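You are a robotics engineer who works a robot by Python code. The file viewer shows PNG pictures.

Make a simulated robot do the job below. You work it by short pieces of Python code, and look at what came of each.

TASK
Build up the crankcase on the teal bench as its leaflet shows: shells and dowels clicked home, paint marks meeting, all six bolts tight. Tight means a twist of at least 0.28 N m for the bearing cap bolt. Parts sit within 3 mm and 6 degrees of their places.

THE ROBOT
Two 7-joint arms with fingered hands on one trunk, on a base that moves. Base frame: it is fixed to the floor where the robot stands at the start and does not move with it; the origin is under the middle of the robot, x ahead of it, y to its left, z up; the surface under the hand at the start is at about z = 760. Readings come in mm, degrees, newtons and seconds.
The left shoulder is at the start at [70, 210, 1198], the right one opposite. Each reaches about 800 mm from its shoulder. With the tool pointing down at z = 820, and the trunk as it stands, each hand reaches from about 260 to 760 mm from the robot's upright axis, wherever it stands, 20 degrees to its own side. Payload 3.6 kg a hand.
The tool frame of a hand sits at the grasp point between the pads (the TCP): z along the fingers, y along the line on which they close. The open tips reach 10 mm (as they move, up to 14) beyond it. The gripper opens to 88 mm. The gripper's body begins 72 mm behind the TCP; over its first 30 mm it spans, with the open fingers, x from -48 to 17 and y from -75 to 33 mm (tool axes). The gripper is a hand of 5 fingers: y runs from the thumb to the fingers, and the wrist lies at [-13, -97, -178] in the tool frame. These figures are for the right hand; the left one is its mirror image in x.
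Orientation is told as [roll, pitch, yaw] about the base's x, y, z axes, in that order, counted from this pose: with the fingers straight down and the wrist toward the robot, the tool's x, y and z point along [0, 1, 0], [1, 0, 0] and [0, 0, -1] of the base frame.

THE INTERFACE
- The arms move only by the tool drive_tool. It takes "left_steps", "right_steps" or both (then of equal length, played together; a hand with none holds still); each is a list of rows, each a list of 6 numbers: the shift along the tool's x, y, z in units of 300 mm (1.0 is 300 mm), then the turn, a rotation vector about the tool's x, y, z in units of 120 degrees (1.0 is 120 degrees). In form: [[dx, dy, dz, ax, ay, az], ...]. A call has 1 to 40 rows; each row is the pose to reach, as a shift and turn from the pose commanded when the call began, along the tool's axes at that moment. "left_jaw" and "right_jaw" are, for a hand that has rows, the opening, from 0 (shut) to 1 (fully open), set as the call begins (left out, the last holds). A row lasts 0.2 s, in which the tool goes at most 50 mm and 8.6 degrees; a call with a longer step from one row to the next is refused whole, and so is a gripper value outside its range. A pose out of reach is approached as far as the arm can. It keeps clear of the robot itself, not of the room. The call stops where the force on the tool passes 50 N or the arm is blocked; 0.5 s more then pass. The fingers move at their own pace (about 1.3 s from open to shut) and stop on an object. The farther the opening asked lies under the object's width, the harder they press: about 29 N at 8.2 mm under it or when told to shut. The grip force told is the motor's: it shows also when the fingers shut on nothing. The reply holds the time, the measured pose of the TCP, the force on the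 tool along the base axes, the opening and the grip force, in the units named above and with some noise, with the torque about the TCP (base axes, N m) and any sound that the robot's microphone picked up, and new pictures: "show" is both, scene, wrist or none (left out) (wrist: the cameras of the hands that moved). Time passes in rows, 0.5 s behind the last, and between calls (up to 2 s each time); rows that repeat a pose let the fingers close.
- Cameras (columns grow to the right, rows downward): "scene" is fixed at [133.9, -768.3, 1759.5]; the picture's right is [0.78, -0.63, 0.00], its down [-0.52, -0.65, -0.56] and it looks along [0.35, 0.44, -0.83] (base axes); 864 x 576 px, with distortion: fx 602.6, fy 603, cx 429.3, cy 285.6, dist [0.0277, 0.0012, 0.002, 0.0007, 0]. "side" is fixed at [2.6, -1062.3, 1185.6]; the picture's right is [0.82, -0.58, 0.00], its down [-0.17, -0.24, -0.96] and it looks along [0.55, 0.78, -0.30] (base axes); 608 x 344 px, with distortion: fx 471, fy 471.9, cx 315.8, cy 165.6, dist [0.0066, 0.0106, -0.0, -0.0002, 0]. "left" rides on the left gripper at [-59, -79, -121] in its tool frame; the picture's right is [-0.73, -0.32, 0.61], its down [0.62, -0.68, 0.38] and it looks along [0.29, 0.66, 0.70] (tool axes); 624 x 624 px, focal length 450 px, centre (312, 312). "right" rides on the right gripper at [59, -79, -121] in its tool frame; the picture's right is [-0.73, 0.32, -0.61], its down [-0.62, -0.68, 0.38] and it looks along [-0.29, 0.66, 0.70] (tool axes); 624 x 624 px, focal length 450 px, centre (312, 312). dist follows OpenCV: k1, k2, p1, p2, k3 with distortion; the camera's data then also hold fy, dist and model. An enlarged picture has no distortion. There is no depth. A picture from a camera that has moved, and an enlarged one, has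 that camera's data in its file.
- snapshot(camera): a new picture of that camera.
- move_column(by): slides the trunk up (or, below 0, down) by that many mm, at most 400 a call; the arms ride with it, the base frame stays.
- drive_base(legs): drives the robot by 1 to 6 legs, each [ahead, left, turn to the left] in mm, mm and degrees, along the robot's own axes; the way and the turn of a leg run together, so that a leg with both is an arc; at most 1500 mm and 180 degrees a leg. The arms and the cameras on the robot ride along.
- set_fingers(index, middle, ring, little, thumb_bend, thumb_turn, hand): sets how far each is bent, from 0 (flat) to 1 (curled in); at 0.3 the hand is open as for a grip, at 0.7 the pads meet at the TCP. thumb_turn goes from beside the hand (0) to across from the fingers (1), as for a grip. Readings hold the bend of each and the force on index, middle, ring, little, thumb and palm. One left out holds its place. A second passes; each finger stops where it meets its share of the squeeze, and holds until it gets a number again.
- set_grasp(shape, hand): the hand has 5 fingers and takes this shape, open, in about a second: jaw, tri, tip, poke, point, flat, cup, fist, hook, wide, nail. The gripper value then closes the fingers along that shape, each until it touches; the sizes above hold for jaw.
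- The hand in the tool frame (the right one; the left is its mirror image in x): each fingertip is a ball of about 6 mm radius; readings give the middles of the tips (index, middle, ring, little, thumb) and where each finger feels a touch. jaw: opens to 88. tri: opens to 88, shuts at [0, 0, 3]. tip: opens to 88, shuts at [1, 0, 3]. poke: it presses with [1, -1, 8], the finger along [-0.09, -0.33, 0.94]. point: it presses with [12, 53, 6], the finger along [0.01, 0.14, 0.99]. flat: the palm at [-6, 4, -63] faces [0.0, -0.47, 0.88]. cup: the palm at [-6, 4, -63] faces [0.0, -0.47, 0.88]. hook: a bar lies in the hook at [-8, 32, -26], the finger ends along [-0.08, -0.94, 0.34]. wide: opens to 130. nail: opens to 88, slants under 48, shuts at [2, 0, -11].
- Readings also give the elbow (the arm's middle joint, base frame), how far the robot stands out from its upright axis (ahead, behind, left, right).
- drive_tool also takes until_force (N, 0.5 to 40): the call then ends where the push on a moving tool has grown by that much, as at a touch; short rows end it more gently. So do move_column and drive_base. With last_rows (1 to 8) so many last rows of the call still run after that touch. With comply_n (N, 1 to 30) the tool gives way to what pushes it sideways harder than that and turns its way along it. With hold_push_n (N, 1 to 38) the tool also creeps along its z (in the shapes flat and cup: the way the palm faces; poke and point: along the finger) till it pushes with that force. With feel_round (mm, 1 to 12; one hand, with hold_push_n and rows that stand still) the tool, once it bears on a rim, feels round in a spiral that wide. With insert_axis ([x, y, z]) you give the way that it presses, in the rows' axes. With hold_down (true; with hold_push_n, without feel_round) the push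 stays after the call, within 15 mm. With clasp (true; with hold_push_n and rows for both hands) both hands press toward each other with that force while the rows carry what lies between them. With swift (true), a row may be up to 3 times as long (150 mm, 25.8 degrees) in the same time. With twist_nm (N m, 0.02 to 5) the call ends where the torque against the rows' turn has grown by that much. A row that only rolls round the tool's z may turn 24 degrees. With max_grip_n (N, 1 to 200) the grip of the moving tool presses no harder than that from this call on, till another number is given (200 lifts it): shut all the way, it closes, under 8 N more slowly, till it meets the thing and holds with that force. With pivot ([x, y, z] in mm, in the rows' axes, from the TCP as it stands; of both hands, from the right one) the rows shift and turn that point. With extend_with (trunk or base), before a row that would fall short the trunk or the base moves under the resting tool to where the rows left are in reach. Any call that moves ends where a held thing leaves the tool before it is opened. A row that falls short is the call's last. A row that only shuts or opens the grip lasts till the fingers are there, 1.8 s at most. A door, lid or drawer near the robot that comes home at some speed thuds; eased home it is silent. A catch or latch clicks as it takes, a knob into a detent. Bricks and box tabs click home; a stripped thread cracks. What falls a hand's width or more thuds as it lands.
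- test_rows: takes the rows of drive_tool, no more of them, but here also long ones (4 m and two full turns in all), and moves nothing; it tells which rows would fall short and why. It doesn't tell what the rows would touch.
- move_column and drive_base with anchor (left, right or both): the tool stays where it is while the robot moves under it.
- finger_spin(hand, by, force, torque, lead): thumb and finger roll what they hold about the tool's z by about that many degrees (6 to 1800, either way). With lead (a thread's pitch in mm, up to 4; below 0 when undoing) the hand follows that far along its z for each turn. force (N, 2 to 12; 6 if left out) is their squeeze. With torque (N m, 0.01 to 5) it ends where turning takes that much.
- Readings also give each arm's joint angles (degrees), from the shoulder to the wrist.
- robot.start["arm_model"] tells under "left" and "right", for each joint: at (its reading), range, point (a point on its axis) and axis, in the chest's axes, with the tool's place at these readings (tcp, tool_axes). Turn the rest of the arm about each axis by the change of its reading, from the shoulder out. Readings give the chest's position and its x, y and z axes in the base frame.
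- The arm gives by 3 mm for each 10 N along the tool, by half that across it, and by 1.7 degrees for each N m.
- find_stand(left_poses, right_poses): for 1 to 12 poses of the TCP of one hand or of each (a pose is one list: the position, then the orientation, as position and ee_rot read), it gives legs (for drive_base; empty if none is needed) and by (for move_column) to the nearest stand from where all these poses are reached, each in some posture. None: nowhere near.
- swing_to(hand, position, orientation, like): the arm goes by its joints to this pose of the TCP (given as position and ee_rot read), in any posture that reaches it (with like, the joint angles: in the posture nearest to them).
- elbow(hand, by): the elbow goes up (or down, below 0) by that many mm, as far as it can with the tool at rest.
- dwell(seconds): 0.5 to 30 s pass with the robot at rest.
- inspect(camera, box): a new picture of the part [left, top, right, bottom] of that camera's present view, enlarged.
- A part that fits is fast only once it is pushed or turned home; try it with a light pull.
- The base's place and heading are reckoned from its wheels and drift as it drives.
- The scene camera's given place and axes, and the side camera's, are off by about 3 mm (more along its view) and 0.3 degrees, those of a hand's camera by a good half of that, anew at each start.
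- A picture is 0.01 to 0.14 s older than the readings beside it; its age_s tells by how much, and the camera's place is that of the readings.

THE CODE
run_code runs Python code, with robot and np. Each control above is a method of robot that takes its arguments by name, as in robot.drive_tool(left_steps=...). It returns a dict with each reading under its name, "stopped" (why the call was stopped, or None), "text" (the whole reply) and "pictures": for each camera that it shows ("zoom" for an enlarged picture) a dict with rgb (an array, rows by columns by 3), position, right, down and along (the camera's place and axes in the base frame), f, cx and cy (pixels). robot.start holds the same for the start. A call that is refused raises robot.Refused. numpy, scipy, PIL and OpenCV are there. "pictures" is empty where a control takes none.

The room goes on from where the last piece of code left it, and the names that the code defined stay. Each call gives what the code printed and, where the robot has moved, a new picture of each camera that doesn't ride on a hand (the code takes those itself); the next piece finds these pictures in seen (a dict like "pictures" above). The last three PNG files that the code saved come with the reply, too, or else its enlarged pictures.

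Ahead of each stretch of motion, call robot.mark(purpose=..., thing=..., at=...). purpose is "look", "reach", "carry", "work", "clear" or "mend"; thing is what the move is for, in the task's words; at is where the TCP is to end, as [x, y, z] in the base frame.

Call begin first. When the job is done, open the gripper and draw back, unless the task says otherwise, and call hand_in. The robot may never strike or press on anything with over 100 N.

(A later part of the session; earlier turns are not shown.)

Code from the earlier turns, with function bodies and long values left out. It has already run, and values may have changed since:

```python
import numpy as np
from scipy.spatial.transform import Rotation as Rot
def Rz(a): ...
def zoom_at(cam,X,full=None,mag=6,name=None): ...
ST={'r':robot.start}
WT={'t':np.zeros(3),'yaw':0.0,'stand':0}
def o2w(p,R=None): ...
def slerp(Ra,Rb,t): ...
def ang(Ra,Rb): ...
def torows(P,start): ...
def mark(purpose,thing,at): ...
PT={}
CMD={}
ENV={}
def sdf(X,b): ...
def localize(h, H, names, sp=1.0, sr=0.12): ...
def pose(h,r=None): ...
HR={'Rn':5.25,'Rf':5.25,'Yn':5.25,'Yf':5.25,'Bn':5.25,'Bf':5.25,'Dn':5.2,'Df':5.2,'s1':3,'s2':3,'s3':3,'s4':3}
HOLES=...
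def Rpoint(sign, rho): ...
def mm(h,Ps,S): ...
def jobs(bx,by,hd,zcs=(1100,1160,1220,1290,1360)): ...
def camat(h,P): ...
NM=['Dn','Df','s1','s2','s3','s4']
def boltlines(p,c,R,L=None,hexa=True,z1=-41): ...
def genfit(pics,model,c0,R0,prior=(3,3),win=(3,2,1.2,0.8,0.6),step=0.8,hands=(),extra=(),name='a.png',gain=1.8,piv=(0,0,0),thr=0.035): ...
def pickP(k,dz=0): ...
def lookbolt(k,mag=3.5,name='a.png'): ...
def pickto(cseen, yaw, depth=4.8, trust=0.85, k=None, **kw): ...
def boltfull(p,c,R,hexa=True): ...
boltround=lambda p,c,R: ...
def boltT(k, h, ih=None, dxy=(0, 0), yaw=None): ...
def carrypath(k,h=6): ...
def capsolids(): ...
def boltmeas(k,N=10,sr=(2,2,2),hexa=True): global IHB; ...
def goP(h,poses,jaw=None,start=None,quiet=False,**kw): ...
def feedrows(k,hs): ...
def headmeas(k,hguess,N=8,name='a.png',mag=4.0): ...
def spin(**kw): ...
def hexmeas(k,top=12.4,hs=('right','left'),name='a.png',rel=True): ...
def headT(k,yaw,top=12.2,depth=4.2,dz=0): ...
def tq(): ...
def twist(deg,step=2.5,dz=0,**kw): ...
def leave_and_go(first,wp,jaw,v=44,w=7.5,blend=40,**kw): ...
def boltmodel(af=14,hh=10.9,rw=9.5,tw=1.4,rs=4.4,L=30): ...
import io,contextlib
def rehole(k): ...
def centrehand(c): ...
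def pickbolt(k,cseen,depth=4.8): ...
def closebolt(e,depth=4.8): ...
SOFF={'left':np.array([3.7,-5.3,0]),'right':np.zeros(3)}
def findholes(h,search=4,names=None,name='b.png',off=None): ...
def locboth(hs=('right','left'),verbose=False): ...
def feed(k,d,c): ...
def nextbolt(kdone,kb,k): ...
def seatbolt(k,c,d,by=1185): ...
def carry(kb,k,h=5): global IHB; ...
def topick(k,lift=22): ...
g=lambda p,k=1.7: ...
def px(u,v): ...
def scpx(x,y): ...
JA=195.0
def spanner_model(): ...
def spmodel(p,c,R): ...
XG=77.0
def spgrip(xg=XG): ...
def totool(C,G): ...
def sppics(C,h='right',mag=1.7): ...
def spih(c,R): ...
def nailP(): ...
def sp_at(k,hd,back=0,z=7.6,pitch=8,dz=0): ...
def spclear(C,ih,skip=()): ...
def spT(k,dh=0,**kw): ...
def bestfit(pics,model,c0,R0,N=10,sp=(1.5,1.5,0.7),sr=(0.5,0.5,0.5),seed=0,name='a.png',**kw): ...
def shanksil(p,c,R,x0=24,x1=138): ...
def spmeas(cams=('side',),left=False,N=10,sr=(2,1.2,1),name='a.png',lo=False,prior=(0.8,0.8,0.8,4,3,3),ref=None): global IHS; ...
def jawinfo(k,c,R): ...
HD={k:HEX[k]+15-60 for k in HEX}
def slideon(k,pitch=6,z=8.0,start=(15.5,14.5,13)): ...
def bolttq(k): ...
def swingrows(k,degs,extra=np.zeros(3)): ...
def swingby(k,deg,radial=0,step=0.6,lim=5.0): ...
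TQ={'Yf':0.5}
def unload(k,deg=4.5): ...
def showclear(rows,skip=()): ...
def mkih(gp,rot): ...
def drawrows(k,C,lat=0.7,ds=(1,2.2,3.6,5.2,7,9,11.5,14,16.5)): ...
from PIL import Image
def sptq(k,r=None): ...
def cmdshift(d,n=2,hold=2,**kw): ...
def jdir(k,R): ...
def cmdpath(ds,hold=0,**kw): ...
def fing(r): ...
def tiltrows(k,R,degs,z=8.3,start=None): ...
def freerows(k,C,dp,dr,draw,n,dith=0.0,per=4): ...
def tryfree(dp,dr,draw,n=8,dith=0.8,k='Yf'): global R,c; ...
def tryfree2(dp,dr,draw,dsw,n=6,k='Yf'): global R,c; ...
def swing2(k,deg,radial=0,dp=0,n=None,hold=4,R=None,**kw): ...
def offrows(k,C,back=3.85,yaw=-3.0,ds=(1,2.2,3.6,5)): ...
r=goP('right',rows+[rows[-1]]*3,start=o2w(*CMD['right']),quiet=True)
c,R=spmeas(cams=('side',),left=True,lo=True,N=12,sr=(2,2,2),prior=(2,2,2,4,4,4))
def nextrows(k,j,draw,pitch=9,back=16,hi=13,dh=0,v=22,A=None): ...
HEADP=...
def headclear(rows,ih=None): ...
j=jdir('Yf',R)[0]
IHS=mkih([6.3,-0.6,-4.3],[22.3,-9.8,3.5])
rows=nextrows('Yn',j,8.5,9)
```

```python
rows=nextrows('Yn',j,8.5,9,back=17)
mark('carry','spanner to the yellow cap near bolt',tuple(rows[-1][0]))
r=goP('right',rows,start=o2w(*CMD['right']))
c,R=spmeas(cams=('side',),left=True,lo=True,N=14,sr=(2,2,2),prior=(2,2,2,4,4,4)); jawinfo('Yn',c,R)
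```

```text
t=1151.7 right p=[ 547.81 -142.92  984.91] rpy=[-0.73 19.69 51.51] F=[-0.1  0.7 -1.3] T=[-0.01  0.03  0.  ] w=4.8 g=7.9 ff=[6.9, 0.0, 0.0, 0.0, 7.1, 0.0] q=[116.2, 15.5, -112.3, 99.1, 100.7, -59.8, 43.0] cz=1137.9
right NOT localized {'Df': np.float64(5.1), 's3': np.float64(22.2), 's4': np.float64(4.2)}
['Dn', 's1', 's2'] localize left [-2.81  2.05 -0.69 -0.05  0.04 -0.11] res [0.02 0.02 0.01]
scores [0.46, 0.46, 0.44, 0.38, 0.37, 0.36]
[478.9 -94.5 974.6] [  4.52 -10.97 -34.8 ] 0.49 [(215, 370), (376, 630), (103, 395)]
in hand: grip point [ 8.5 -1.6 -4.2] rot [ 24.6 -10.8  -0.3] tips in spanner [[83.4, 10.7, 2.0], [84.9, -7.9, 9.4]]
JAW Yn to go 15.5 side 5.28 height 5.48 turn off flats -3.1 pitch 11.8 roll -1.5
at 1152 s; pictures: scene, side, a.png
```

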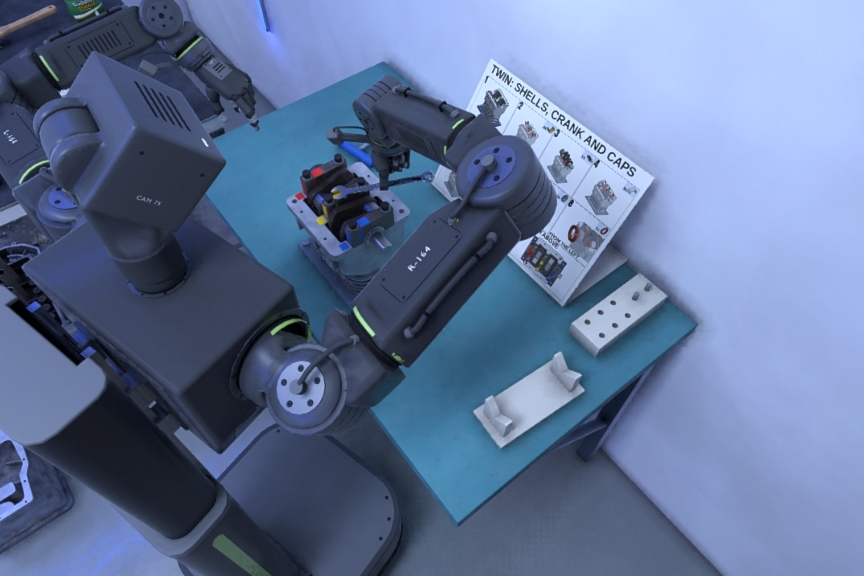

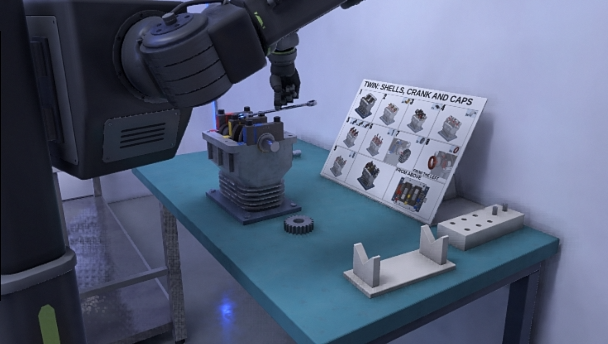

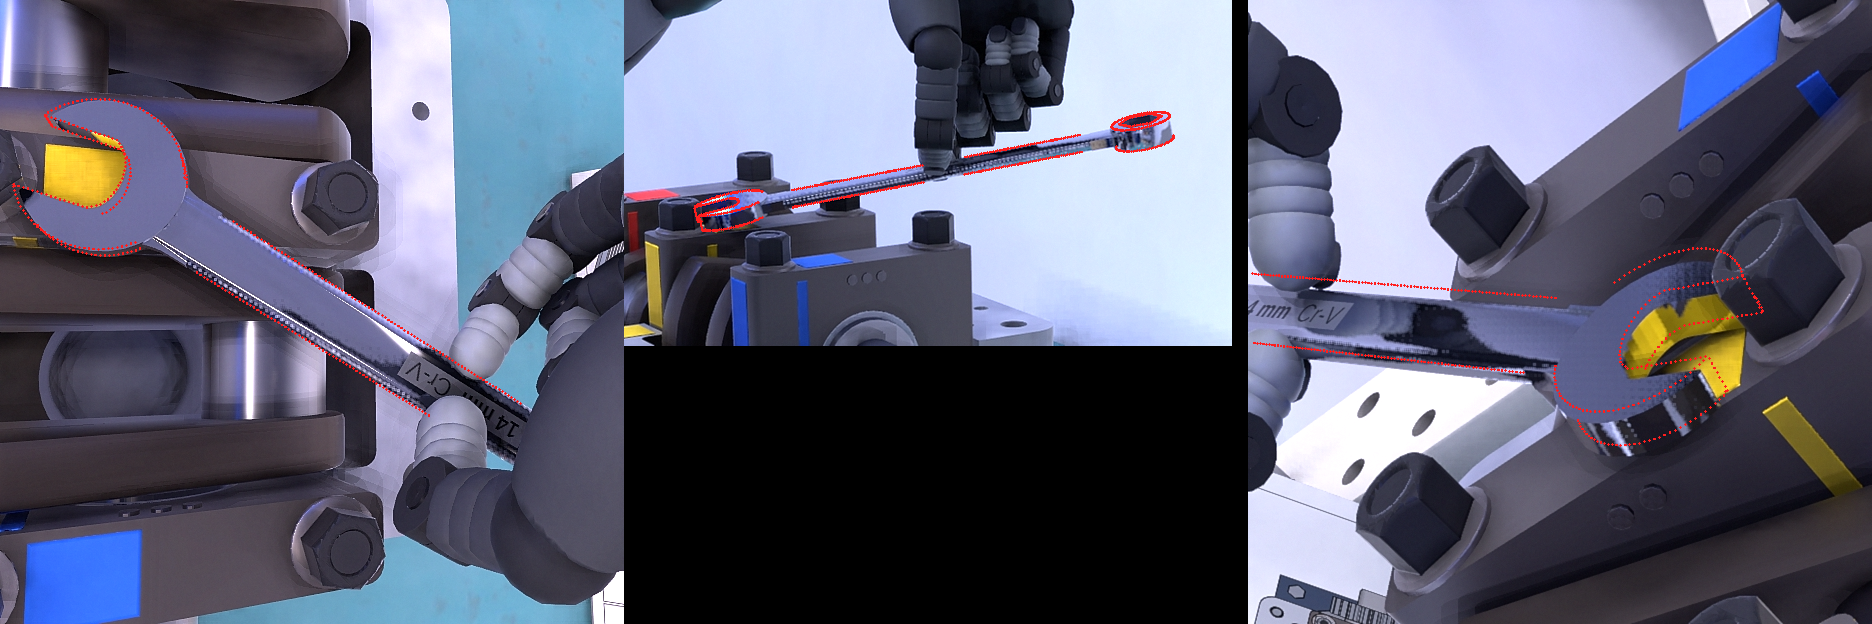

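```python
for k in HOLES: PT['u'+k]=HOLES[k]+[0,0,12.2]; HR['u'+k]=4.3
def locboth(hs=('right','left'),verbose=False,name=None):
    for h in hs:
        names=NM+(['u'+k for k in HOLES] if h=='right' else [])
        if h=='left' and SOFF.get('parked',True): names=[k for k in names if k not in('Df','s3','s4')]
        H=findholes(h,search=5.5,names=names,name=name if h=='right' else None,off=SOFF[h]); ok=[k for k in H if H[k][2]>(5.0 if k[0]=='u' else 9.5)]
        if verbose: print({k:(round(v[2],1),(v[1]-PT[k]).round(1)[:2].tolist()) for k,v in H.items()})
        if len(ok)>=3:
            m=np.median([H[k][1]-PT[k] for k in ok],0); ok=[k for k in ok if np.linalg.norm(H[k][1]-PT[k]-m)<2.1]
            if h=='left': SOFF[h]=m
        if len(ok)>=2:
            buf=io.StringIO()
            with contextlib.redirect_stdout(buf): localize(h,H,ok,sp=(4 if h=='left' else 1.8),sr=(0.4 if h=='left' else 0.18))
            print(ok,buf.getvalue().strip())
        else: print(h,'NOT localized',{k:round(v[2],1) for k,v in H.items()})
locboth(verbose=True,name='b.png')
c,R=spmeas(cams=('side',),left=True,lo=False,N=20,sr=(2,2,2),prior=(2,2,2,4,4,4)); jawinfo('Yn',c,R)
```

```text
{'Df': (np.float64(5.2), [-0.6, -1.0]), 's3': (np.float64(22.6), [-0.5, -1.3]), 's4': (np.float64(4.2), [4.0, -5.6]), 'uYf': (np.float64(5.3), [-0.6, -1.7]), 'uBf': (np.float64(4.2), [-0.8, -1.0]), 'uRf': (np.float64(5.3), [-0.5, -1.8])}
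['s3', 'uYf', 'uRf'] localize right [ 0.29  1.45  0.77 -0.18  0.06 -0.04] res [0.14 0.1  0.05]
{'Dn': (np.float64(15.0), [3.4, -2.6]), 's1': (np.float64(21.0), [3.5, -2.6]), 's2': (np.float64(19.4), [3.6, -2.7])}
['Dn', 's1', 's2'] localize left [-2.81  2.05 -0.69 -0.05  0.04 -0.11] res [0.02 0.02 0.01]
scores [0.68, 0.68, 0.68, 0.68, 0.46, 0.45]
[479.4 -92.9 974.2] [  4.99 -10.97 -34.83] 0.68 [(226, 368), (439, 632), (288, 388)]
in hand: grip point [ 7.6 -0.3 -3.5] rot [ 25.2 -10.7  -0.2] tips in spanner [[82.6, 9.9, 3.1], [84.1, -8.6, 10.7]]
JAW Yn to go 15.4 side 7.03 height 5.1 turn off flats -3.1 pitch 11.9 roll -1.9
at 1152 s; pictures: b.png, a.png
```

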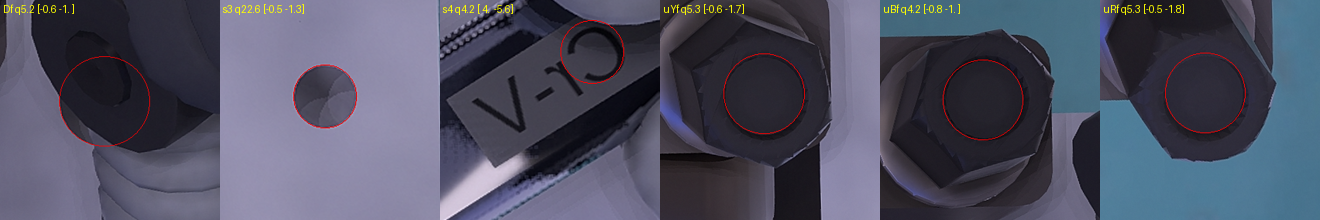

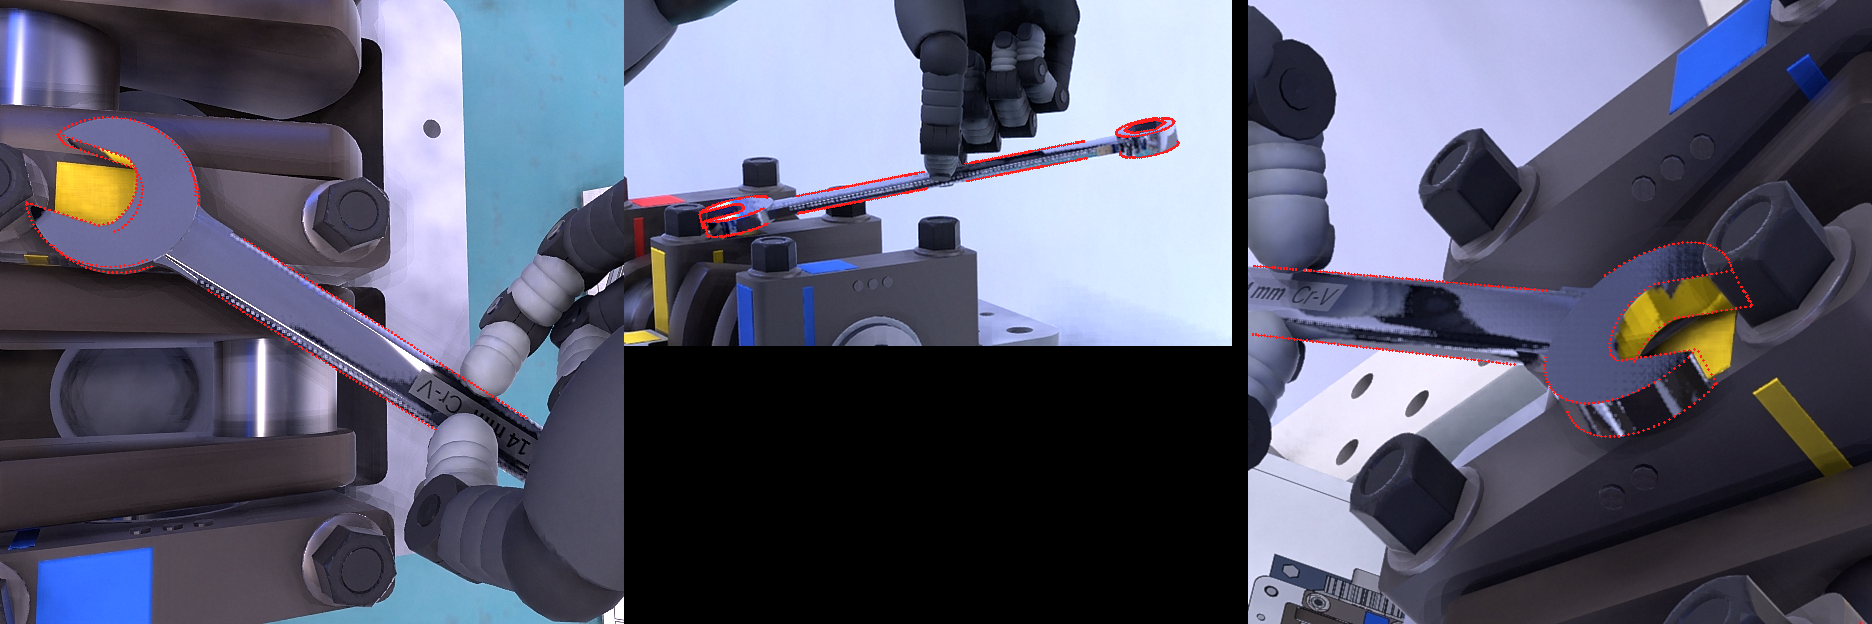

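```python
def align(k,pitch=9,back=15.5,n=4,bump=1.5,dh=0):
    A=pose('right'); B=spT(k,dh=dh,back=back,pitch=pitch,z=8); j=Rz(HD[k]+dh+JA)[:,0]
    rows=[(A[0]+(B[0]-A[0])*u-j*bump*np.sin(np.pi*u)+[0,0,0.6*bump*np.sin(np.pi*u)],slerp(A[1],B[1],u)) for u in np.linspace(1/n,1,n)]
    return goP('right',rows)
align('Yn')
c,R=spmeas(cams=('side',),left=True,lo=True,N=14,sr=(2,2,2),prior=(2,2,2,4,4,4)); jawinfo('Yn',c,R)
```

```text
t=1152.9 right p=[ 549.73 -145.81  983.56] rpy=[ 1.46 22.39 55.11] F=[ 1.  -0.7 -1. ] T=[-0.03 -0.01  0.02] w=4.8 g=8.3 ff=[6.9, 0.1, 0.0, 0.0, 6.9, 0.0] q=[114.1, 15.8, -110.8, 96.1, 104.5, -61.9, 36.0] cz=1137.9
['s3', 'uRf'] localize right [-1.07  1.95  1.76  0.03  0.16 -0.08] res [0.09 0.09]
['Dn', 's1', 's2'] localize left [-2.94  1.95 -0.68 -0.06  0.04 -0.09] res [0.02 0.02 0.01]
scores [0.64, 0.64, 0.64, 0.63, 0.63, 0.63]
[478.7 -99.2 976.4] [  2.33  -8.68 -31.51] 0.64 [(194, 370), (400, 621), (295, 385)]
in hand: grip point [ 7.6  0.2 -3.3] rot [ 25.  -10.9  -0.2] tips in spanner [[82.6, 9.5, 3.6], [84.1, -9.0, 11.1]]
JAW Yn to go 16.9 side -0.41 height 7.51 turn off flats 0.1 pitch 9.0 roll 0.0
at 1153 s; pictures: scene, side, a.png
```

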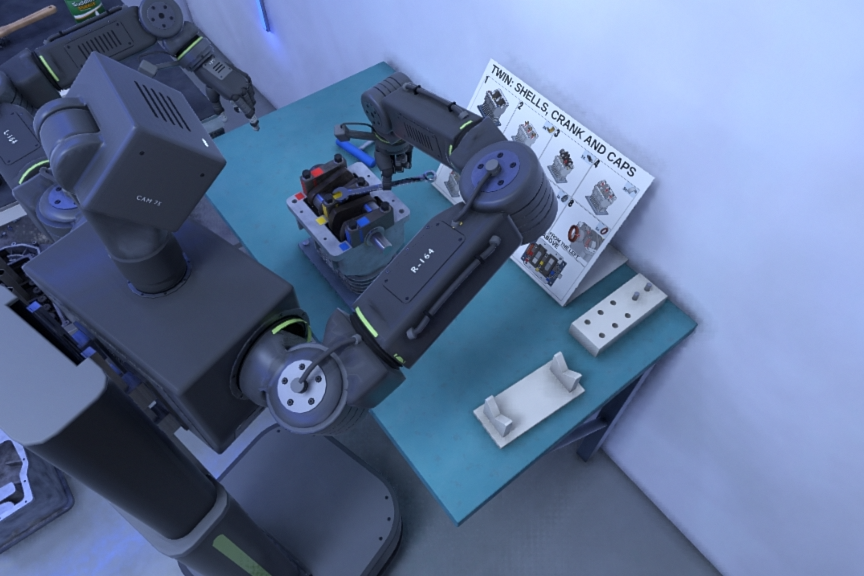

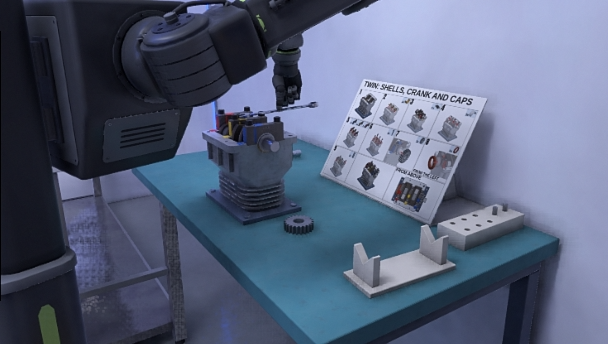

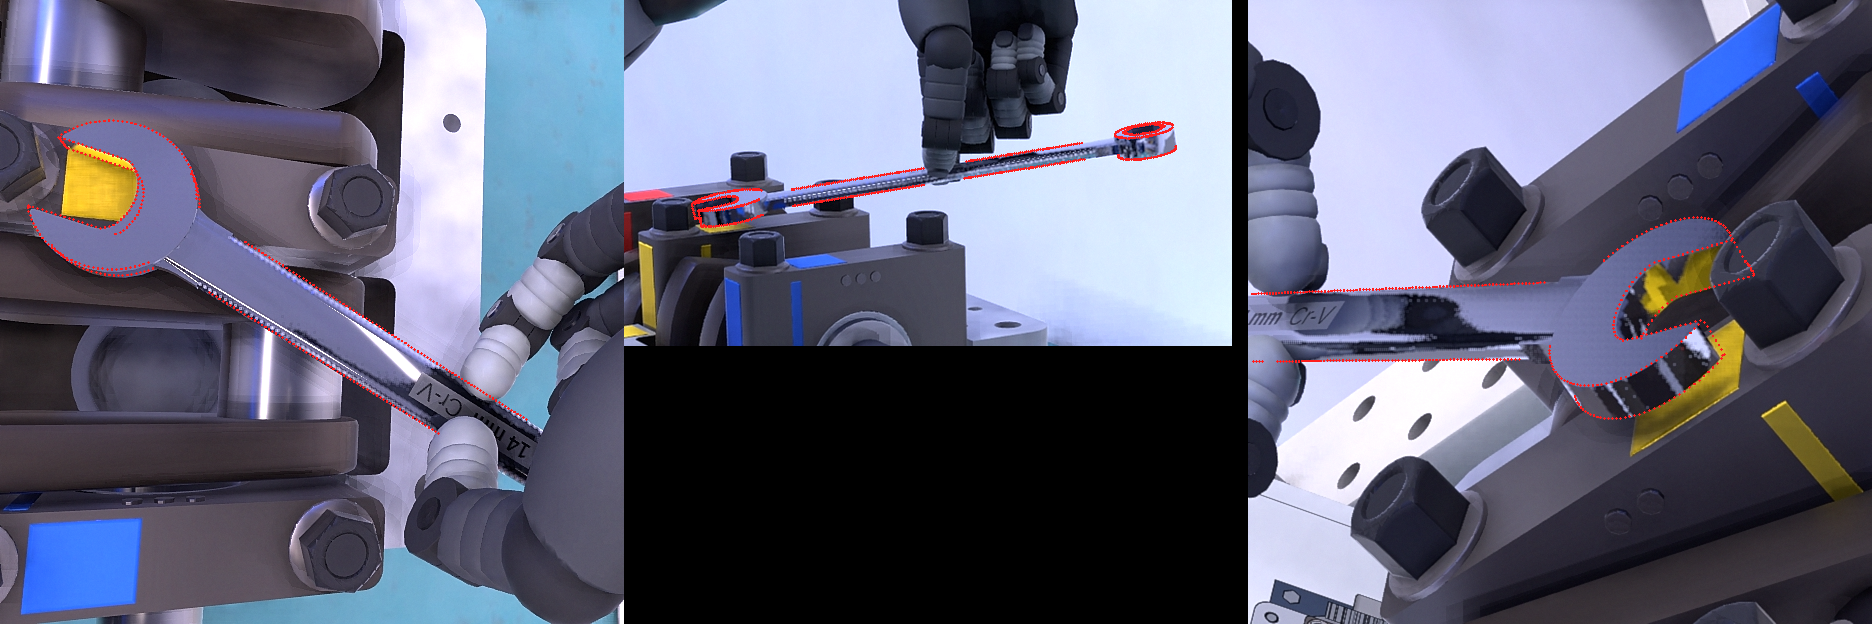

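```python
def slideon(k,pitch=9,z=8.0,bs=(15,13,11.2,9.5,7.5,5.3,3.2,1.3),dh=0):
    rows=[spT(k,dh=dh,back=b,pitch=pitch,z=z) for b in bs]; r=goP('right',rows,until_force=4,quiet=True); print(r['stopped']); sptq(k); return r
mark('work','bearing cap bolt (yellow cap, near side): slide the spanner on and tighten',tuple(spT('Yn',pitch=9)[0]))
slideon('Yn')
c,R=spmeas(cams=('side',),left=True,lo=True,N=12,sr=(2,2,2),prior=(2,2,2,4,4,4)); jawinfo('Yn',c,R)
```

```text
None
    single pull -0.44 tang 0.62 Fz -0.2 TWIST 0.056 + -0.04 T [-0.01  0.03 -0.04] ff 7.0 6.6
['s3', 'uYn', 'uRf'] localize right [-1.33  2.2   0.52 -0.04  0.08 -0.1 ] res [0.07 0.03 0.05]
['Dn', 's1', 's2'] localize left [-2.81  2.11 -0.67 -0.06  0.04 -0.11] res [0.02 0.02 0.01]
scores [0.64, 0.64, 0.64, 0.64, 0.64, 0.64]
[463.9 -94.4 976.8] [  2.3   -9.02 -31.71] 0.64 [(213, 368), (377, 617), (294, 376)]
in hand: grip point [ 7.2  0.  -3.4] rot [ 25.1 -11.   -0.4] tips in spanner [[81.4, 8.5, 2.1], [83.8, -8.8, 11.0]]
JAW Yn to go 1.2 side 0.12 height 7.82 turn off flats -0.1 pitch 9.3 roll 0.1
at 1155 s; pictures: scene, side, a.png
```

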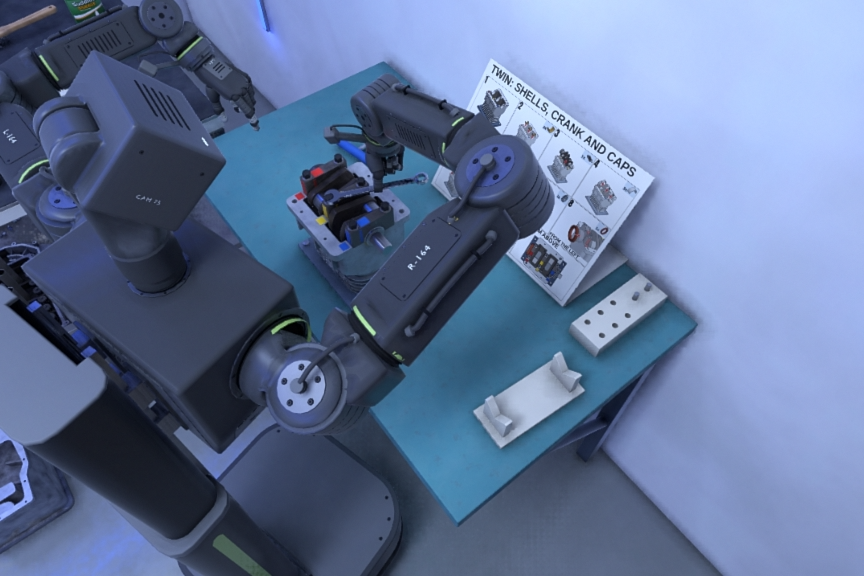

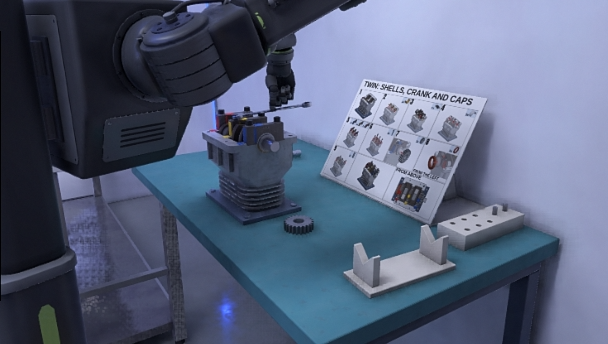

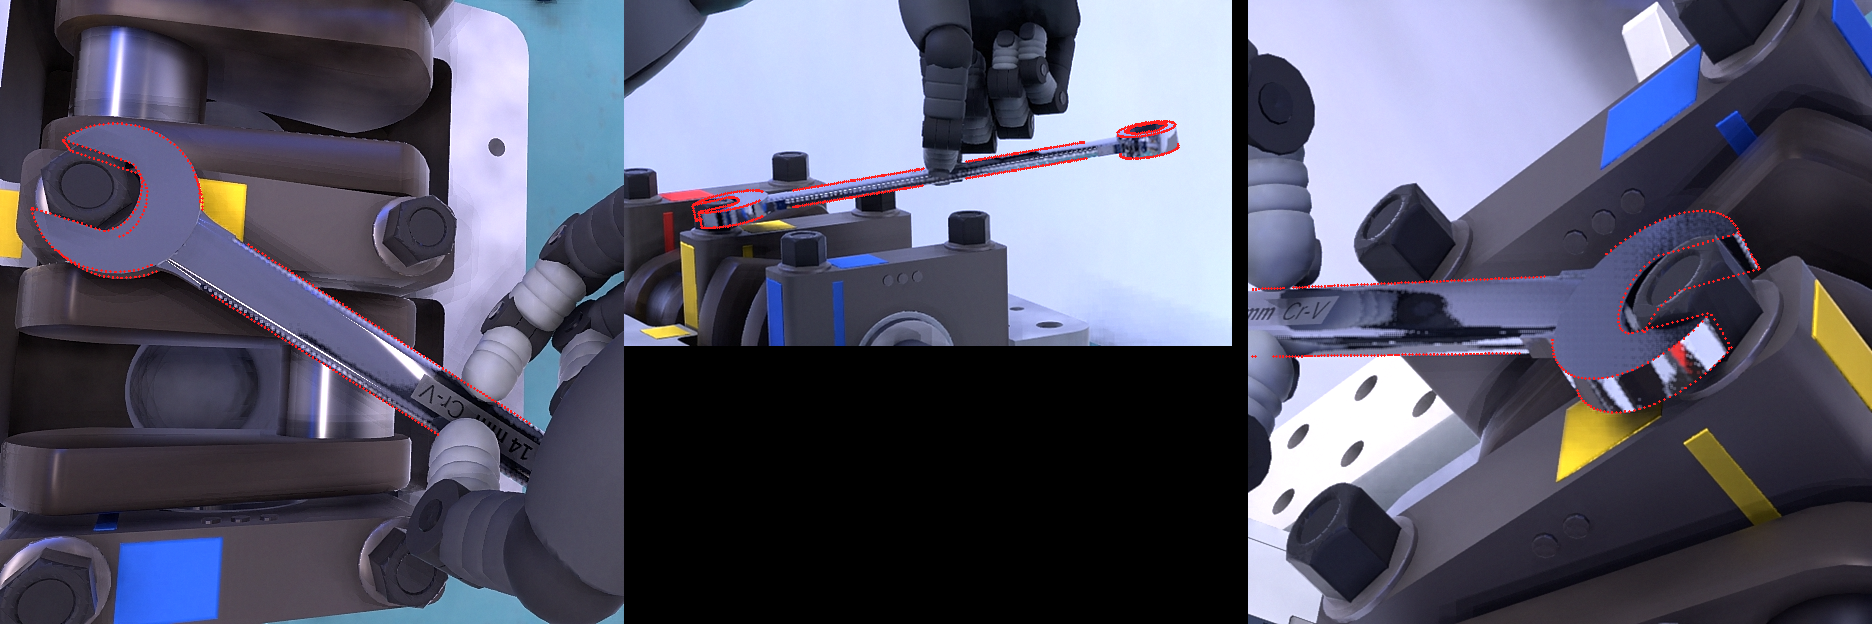

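```python
def swing2(k,deg,radial=0,dp=0,n=None,hold=4,R=None,step=1.5,off=None,**kw):
    global OFFK
    n=n or max(2,int(np.ceil(abs(deg)/step))); p,Rt=o2w(*CMD['right'])
    if off is None: OFFK=(p-pose('right')[0])*[1,1,0]
    X=HOLES[k]+[0,0,8]+OFFK; u=(p-X)*[1,1,0]; u/=np.linalg.norm(u); rows=[]
    for i in range(1,n+1):
        s=i/n; Q=Rz(-deg*s)
        if dp: Q=Q@Rot.from_rotvec(np.radians(dp*s)*np.cross([0,0,1],jdir(k,R)[0])).as_matrix()
        rows.append((X+Q@(p+u*radial*min(1,i/3)-X),Q@Rt))
    r=goP('right',rows+[rows[-1]]*hold,start=(p,Rt),quiet=True,**kw); print('t',r['clock'],r['stopped'],[l for l in r['text'].split('\n') if 'heard' in l]); return sptq(k)
def swclear(k,C,degs=(0,8,16,20,24,28,32)):
    X=HOLES[k]; print([(a,)+spclear((X+Rz(-a)@(C[0]-X),Rz(-a)@C[1]),IHS,skip=('h'+k,)) for a in degs])
swclear('Yn',(c,R))
t=swing2('Yn',21,until_force=8); fing(ST['r'])
```

```text
[(0, (16.0, 'hYf'), (9.5, 'capY')), (8, (13.2, 'hBf'), (9.4, 'hBf')), (16, (10.2, 'hBf'), (7.4, 'hBf')), (20, (7.2, 'hBf'), (7.9, 'hBf')), (24, (5.3, 'hBf'), (8.2, 'hBf')), (28, (5.1, 'hBf'), (9.7, 'hBf')), (32, (5.9, 'hBf'), (12.9, 'hBf'))]
t 1158.9 None []
    mean pull -1.22 tang 3.08 Fz -0.74 TWIST 0.28 + -0.01 T [-0.01  0.01 -0.01] ff 8.7 5.7
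   tips [3.9, 6.8, -9.6] [1.8, -11.3, -11.3] touch [3.4, 3.3, -9.6] [1.0, -7.0, -5.3] []
at 1159 s; pictures: scene, side
```

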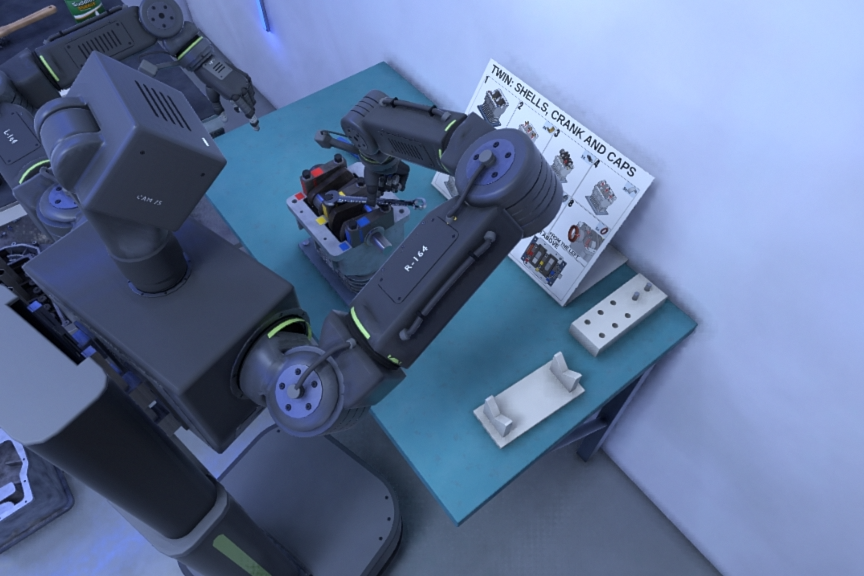

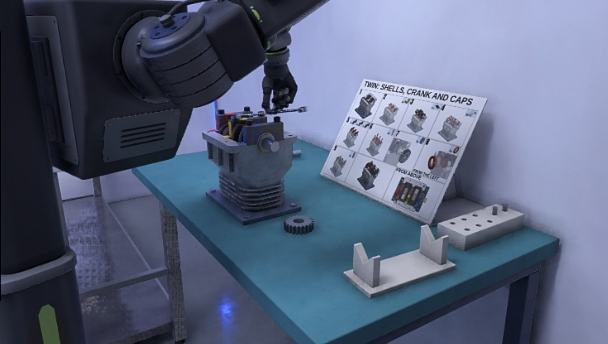

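```python
t=swing2('Yn',9,radial=0.6,off=1,until_force=6); fing(ST['r'])
c,R=spmeas(cams=('side',),left=True,lo=True,N=12,sr=(2,2,2),prior=(2,2,2,4,4,4)); jawinfo('Yn',c,R)
```

```text
t 1161.1 None []
    mean pull 0.57 tang 4.49 Fz -0.7 TWIST 0.405 + -0.01 T [ 0.    0.01 -0.01] ff 9.8 5.3
   tips [4.4, 7.4, -9.6] [1.8, -11.3, -11.3] touch [3.0, 4.3, -9.0] [2.9, -7.2, -5.2] []
['s3', 's4'] localize right [-1.03  1.13 -0.27 -0.04  0.01  0.14] res [0.05 0.05]
['Dn', 's1', 's2'] localize left [-2.9   2.09 -0.7  -0.05  0.04 -0.11] res [0.02 0.02 0.01]
scores [0.61, 0.61, 0.61, 0.61, 0.57, 0.4]
[462.1 -96.6 976.7] [  1.97  -8.57 -60.54] 0.6 [(240, 370), (299, 540), (295, 472)]
in hand: grip point [ 7.8  0.7 -3.8] rot [ 24.6 -11.2   0.7] tips in spanner [[81.5, 8.1, 1.8], [84.2, -8.4, 10.7]]
JAW Yn to go 0.9 side 0.04 height 7.76 turn off flats -29.0 pitch 8.8 roll 0.3
at 1161 s; pictures: scene, side, a.png
```

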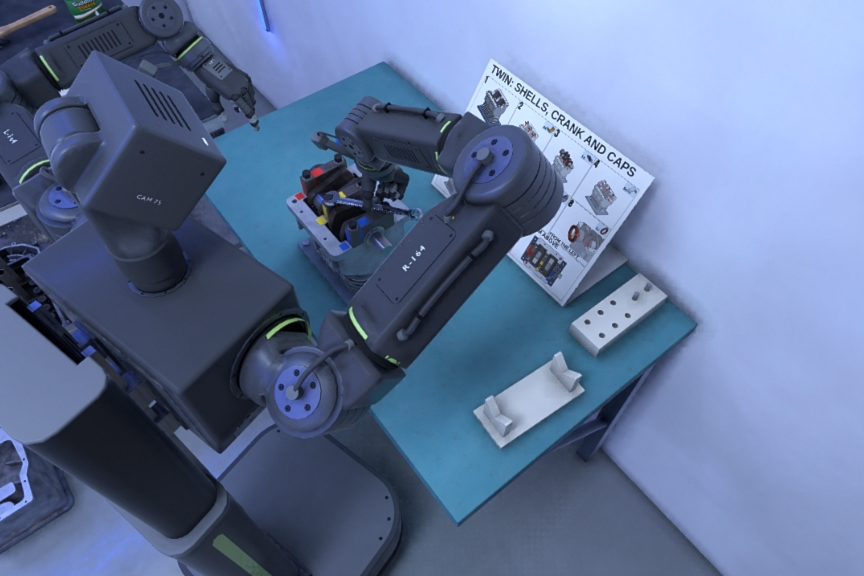

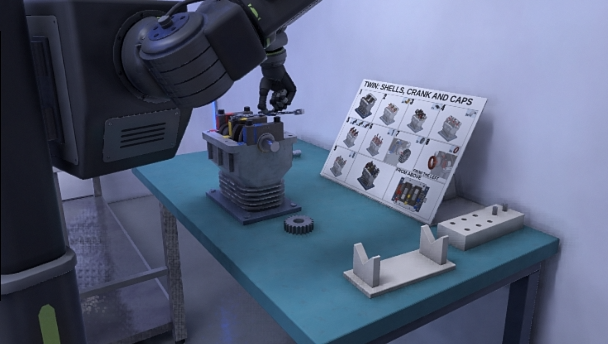

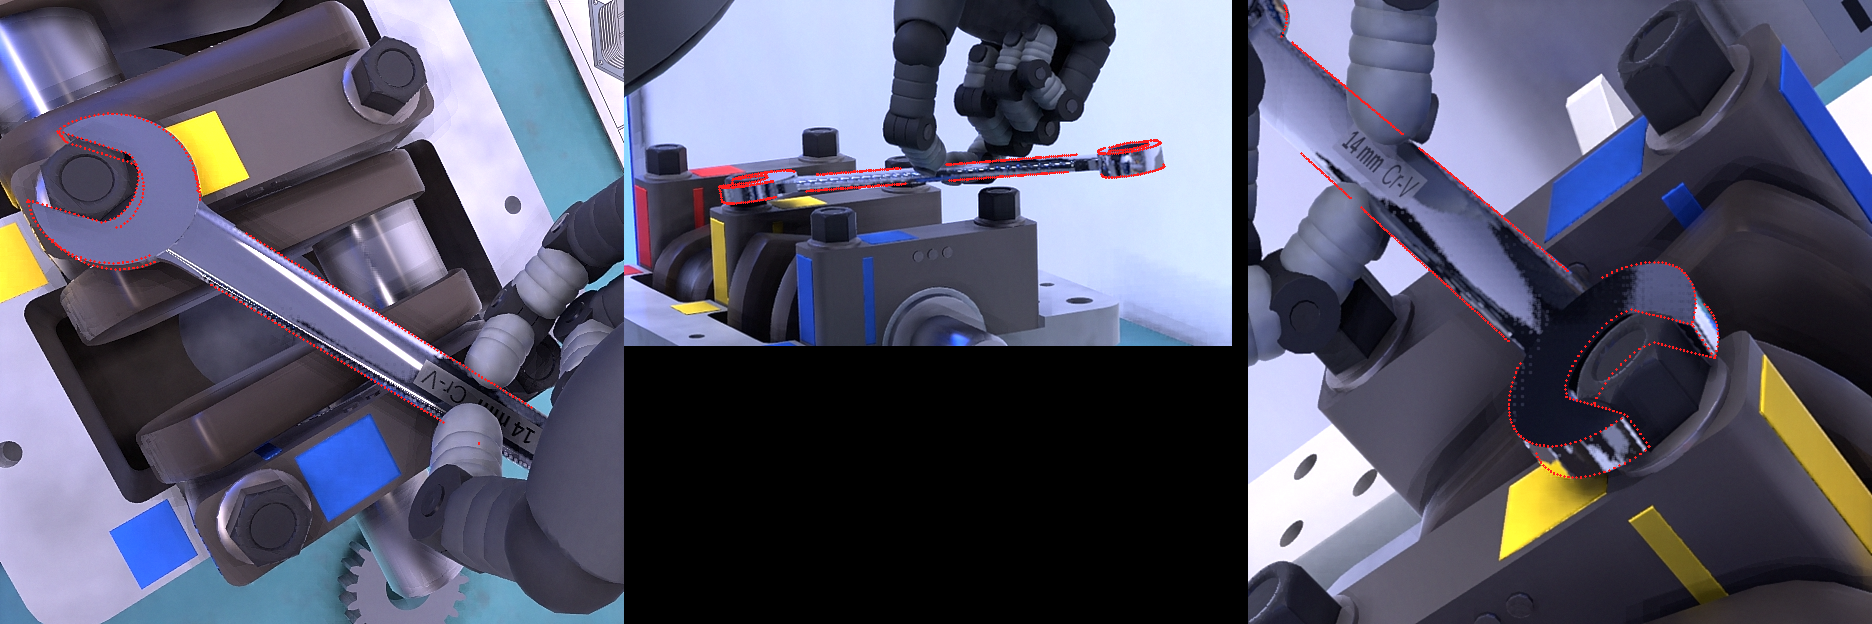

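```python
TQ['Yn']=0.40
IHN=mkih([7.4,0.1,-3.4],[25,-11,-0.3])
def offrows(k,C,back=3.85,yaw=-3.0,ds=(1,2.2,3.6,5)):
    p,Rt=o2w(*CMD['right']); X=HOLES[k]+OFFK; c,R=C; G=c+R@[XG+5,0,0]+(p-pose('right')[0]); rows=[]
    for s in (0.4,0.8,1.0):
        Qy=Rz(yaw*s); Q=Rz(back*s); rows.append((X+Q@(G+Qy@(p-G)-X),Q@Qy@Rt))
    j=Rz(back-1.15)@jdir(k,R)[0]; p1,R1=rows[-1]
    return rows+[(p1-j*d,R1) for d in ds],j
def leave(k,name):
    rows,j=offrows(k,(c,R)); mark('clear','spanner off the '+name,tuple(rows[-1][0]))
    r=goP('right',rows,start=o2w(*CMD['right']),quiet=True); sptq(k); fing(r)
    F=Rz(WT['yaw'])@np.array(r['right_force']); return j,float(F@j)
def tonext(k,j,name,pitch,draw=9.5,dh=0):
    global IHS,c,R
    IHS=IHN; rows=nextrows(k,j,draw,pitch,back=17.5,dh=dh)
    print('clear',min(min(spclear((p+Rt@IHS[0],Rt@IHS[1]),IHS)) for p,Rt in rows[4:]))
    t=robot.test_rows(right_steps=torows(rows,o2w(*CMD['right'])))['text']; print(t[:120]); assert t.startswith('every row')
    mark('carry','spanner to the '+name,tuple(rows[-1][0]))
    r=goP('right',rows,start=o2w(*CMD['right']))
    c,R=spmeas(cams=('side',),left=True,lo=True,N=16,sr=(2,2,2),prior=(2,2,2,4,4,4)); jawinfo(k,c,R)
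j,pull=leave('Yn','yellow cap near bolt'); print('pull',pull)
if pull<2.5: tonext('Rn',j,'red cap near bolt',10)
```

```text
single pull 4.69 tang -2.15 Fz -1.4 TWIST -0.203 + 0.05 T [-0.01  0.    0.05] ff 7.3 7.3
   tips [4.3, 7.5, -9.1] [2.8, -12.0, -11.0] touch [4.4, 4.1, -8.6] [5.6, -8.3, -5.0] []
pull 5.081978949041403
at 1163 s; pictures: scene, side
```

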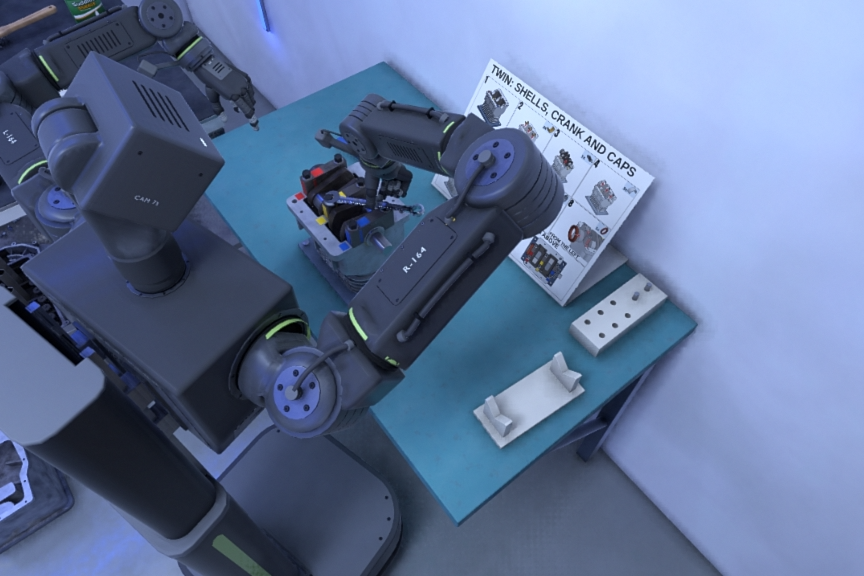

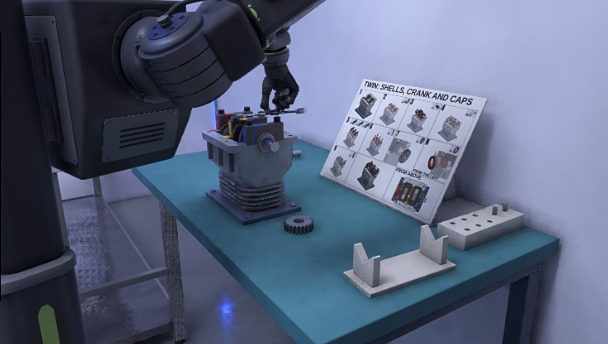

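```python
c,R=spmeas(cams=('side',),left=True,lo=True,N=16,sr=(2,2,2),prior=(2,2,2,4,4,4)); jawinfo('Yn',c,R)
X=HOLES['Yn']+[0,0,10]; a=zoom_at('right',X,None,6); Image.fromarray(a['rgb']).save('b.png')
```

```text
['s3', 's4', 'uYn', 'uYf'] localize right [-1.47  2.15  1.22 -0.07  0.19  0.02] res [0.12 0.06 0.11 0.2 ]
['Dn', 's1', 's2'] localize left [-2.72  2.22 -0.9  -0.    0.04 -0.21] res [0.02 0.02 0.01]
scores [0.61, 0.46, 0.46, 0.4, 0.38, 0.35]
[462.4 -96.4 976.7] [  1.93  -8.71 -57.34] 0.61 [(236, 371), (321, 545), (296, 469)]
in hand: grip point [11.1 -0.2 -2.1] rot [ 24.8 -12.1   2.9] tips in spanner [[85.5, 8.9, 1.7], [86.4, -8.1, 11.5]]
JAW Yn to go 0.9 side 0.08 height 7.81 turn off flats -25.8 pitch 8.9 roll 0.4
at 1163 s; pictures: a.png, b.png
```

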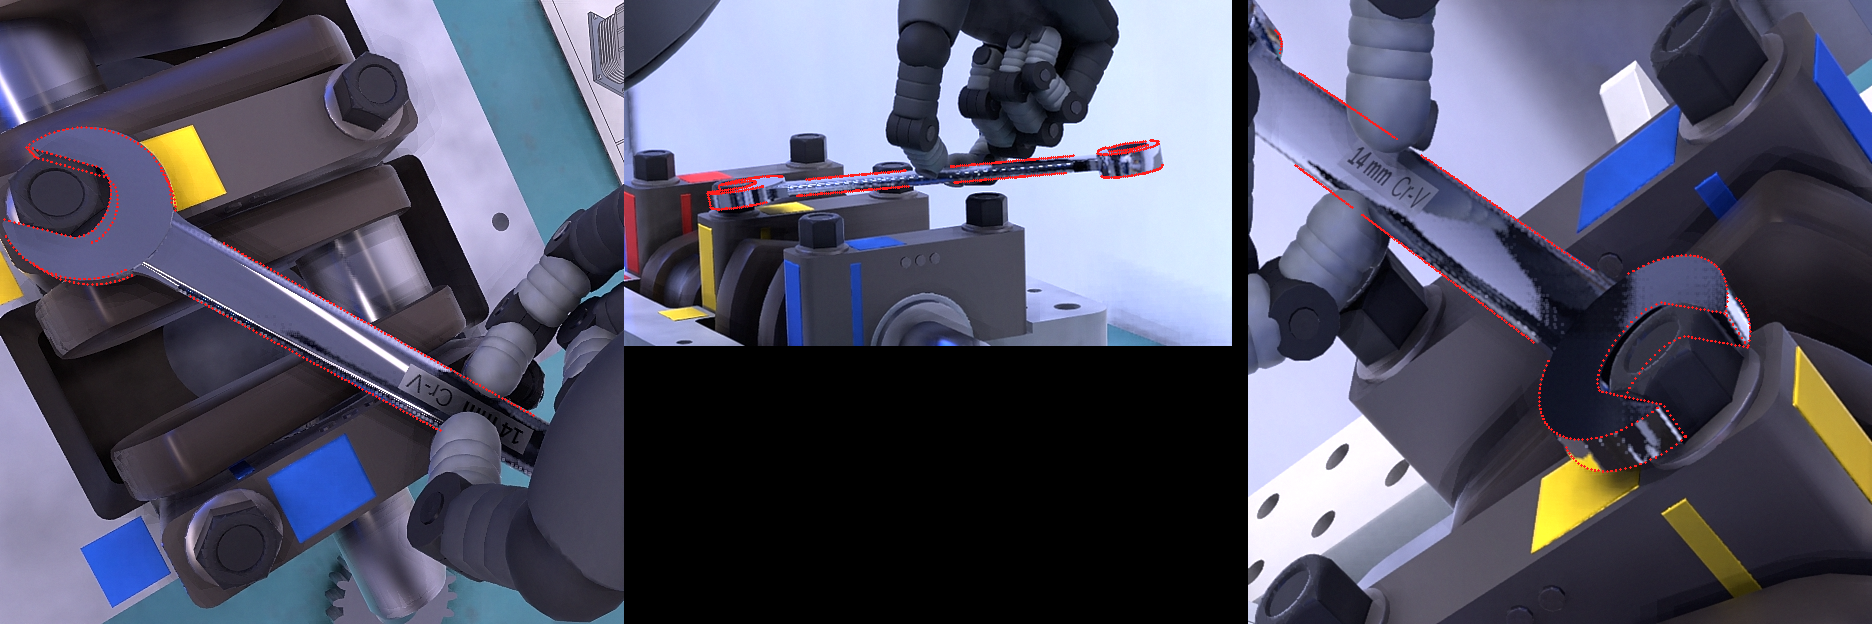

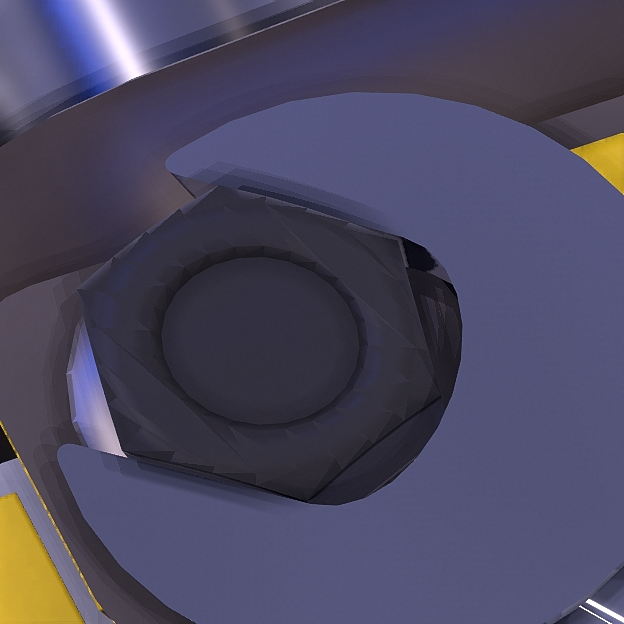

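```python
def adjust(k,along,dsw,dyaw=0,n=2,hold=3):
    p,Rt=o2w(*CMD['right']); X=HOLES[k]+OFFK; G=c+R@[XG+7,0,0]+(p-pose('right')[0]); j=jdir(k,R)[0]; rows=[]
    for i in range(1,n+1):
        s=i/n; Q=Rz(dsw*s); Qy=Rz(dyaw*s); rows.append((X+Q@(G+Qy@(p-G)+j*along*s-X),Q@Qy@Rt))
    r=goP('right',rows+[rows[-1]]*hold,start=(p,Rt),quiet=True); sptq(k); fing(r)
mark('mend','free the spanner jaw on the yellow cap near bolt',tuple(pose('right')[0]))
adjust('Yn',3.1,-1.1)
c,R=spmeas(cams=('side',),left=True,lo=True,N=16,sr=(2,2,2),prior=(2,2,2,4,4,4)); jawinfo('Yn',c,R)
```

```text
mean pull -1.57 tang 0.37 Fz -0.65 TWIST 0.035 + -0.01 T [ 0.02  0.02 -0.01] ff 8.1 6.8
   tips [4.3, 7.5, -9.1] [2.2, -11.9, -10.5] touch [2.8, 3.2, -9.5] [2.5, -7.7, -5.8] []
['s3', 's4', 'uYf'] localize right [-1.04  1.2   0.53 -0.1   0.26  0.  ] res [0.08 0.06 0.13]
['Dn', 's1', 's2'] localize left [-2.8   2.09 -0.67 -0.04  0.03 -0.15] res [0.02 0.02 0.01]
scores [0.59, 0.59, 0.59, 0.58, 0.58, 0.39]
[462.4 -96.4 976.7] [  1.84  -8.12 -58.92] 0.59 [(240, 374), (307, 546), (285, 478)]
in hand: grip point [10.  -0.1 -2.7] rot [ 24.7 -11.3   2.7] tips in spanner [[84.2, 8.8, 1.6], [85.6, -8.4, 10.8]]
JAW Yn to go 0.9 side 0.24 height 7.83 turn off flats -27.4 pitch 8.3 roll 0.3
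at 1164 s; pictures: scene, side, a.png
```

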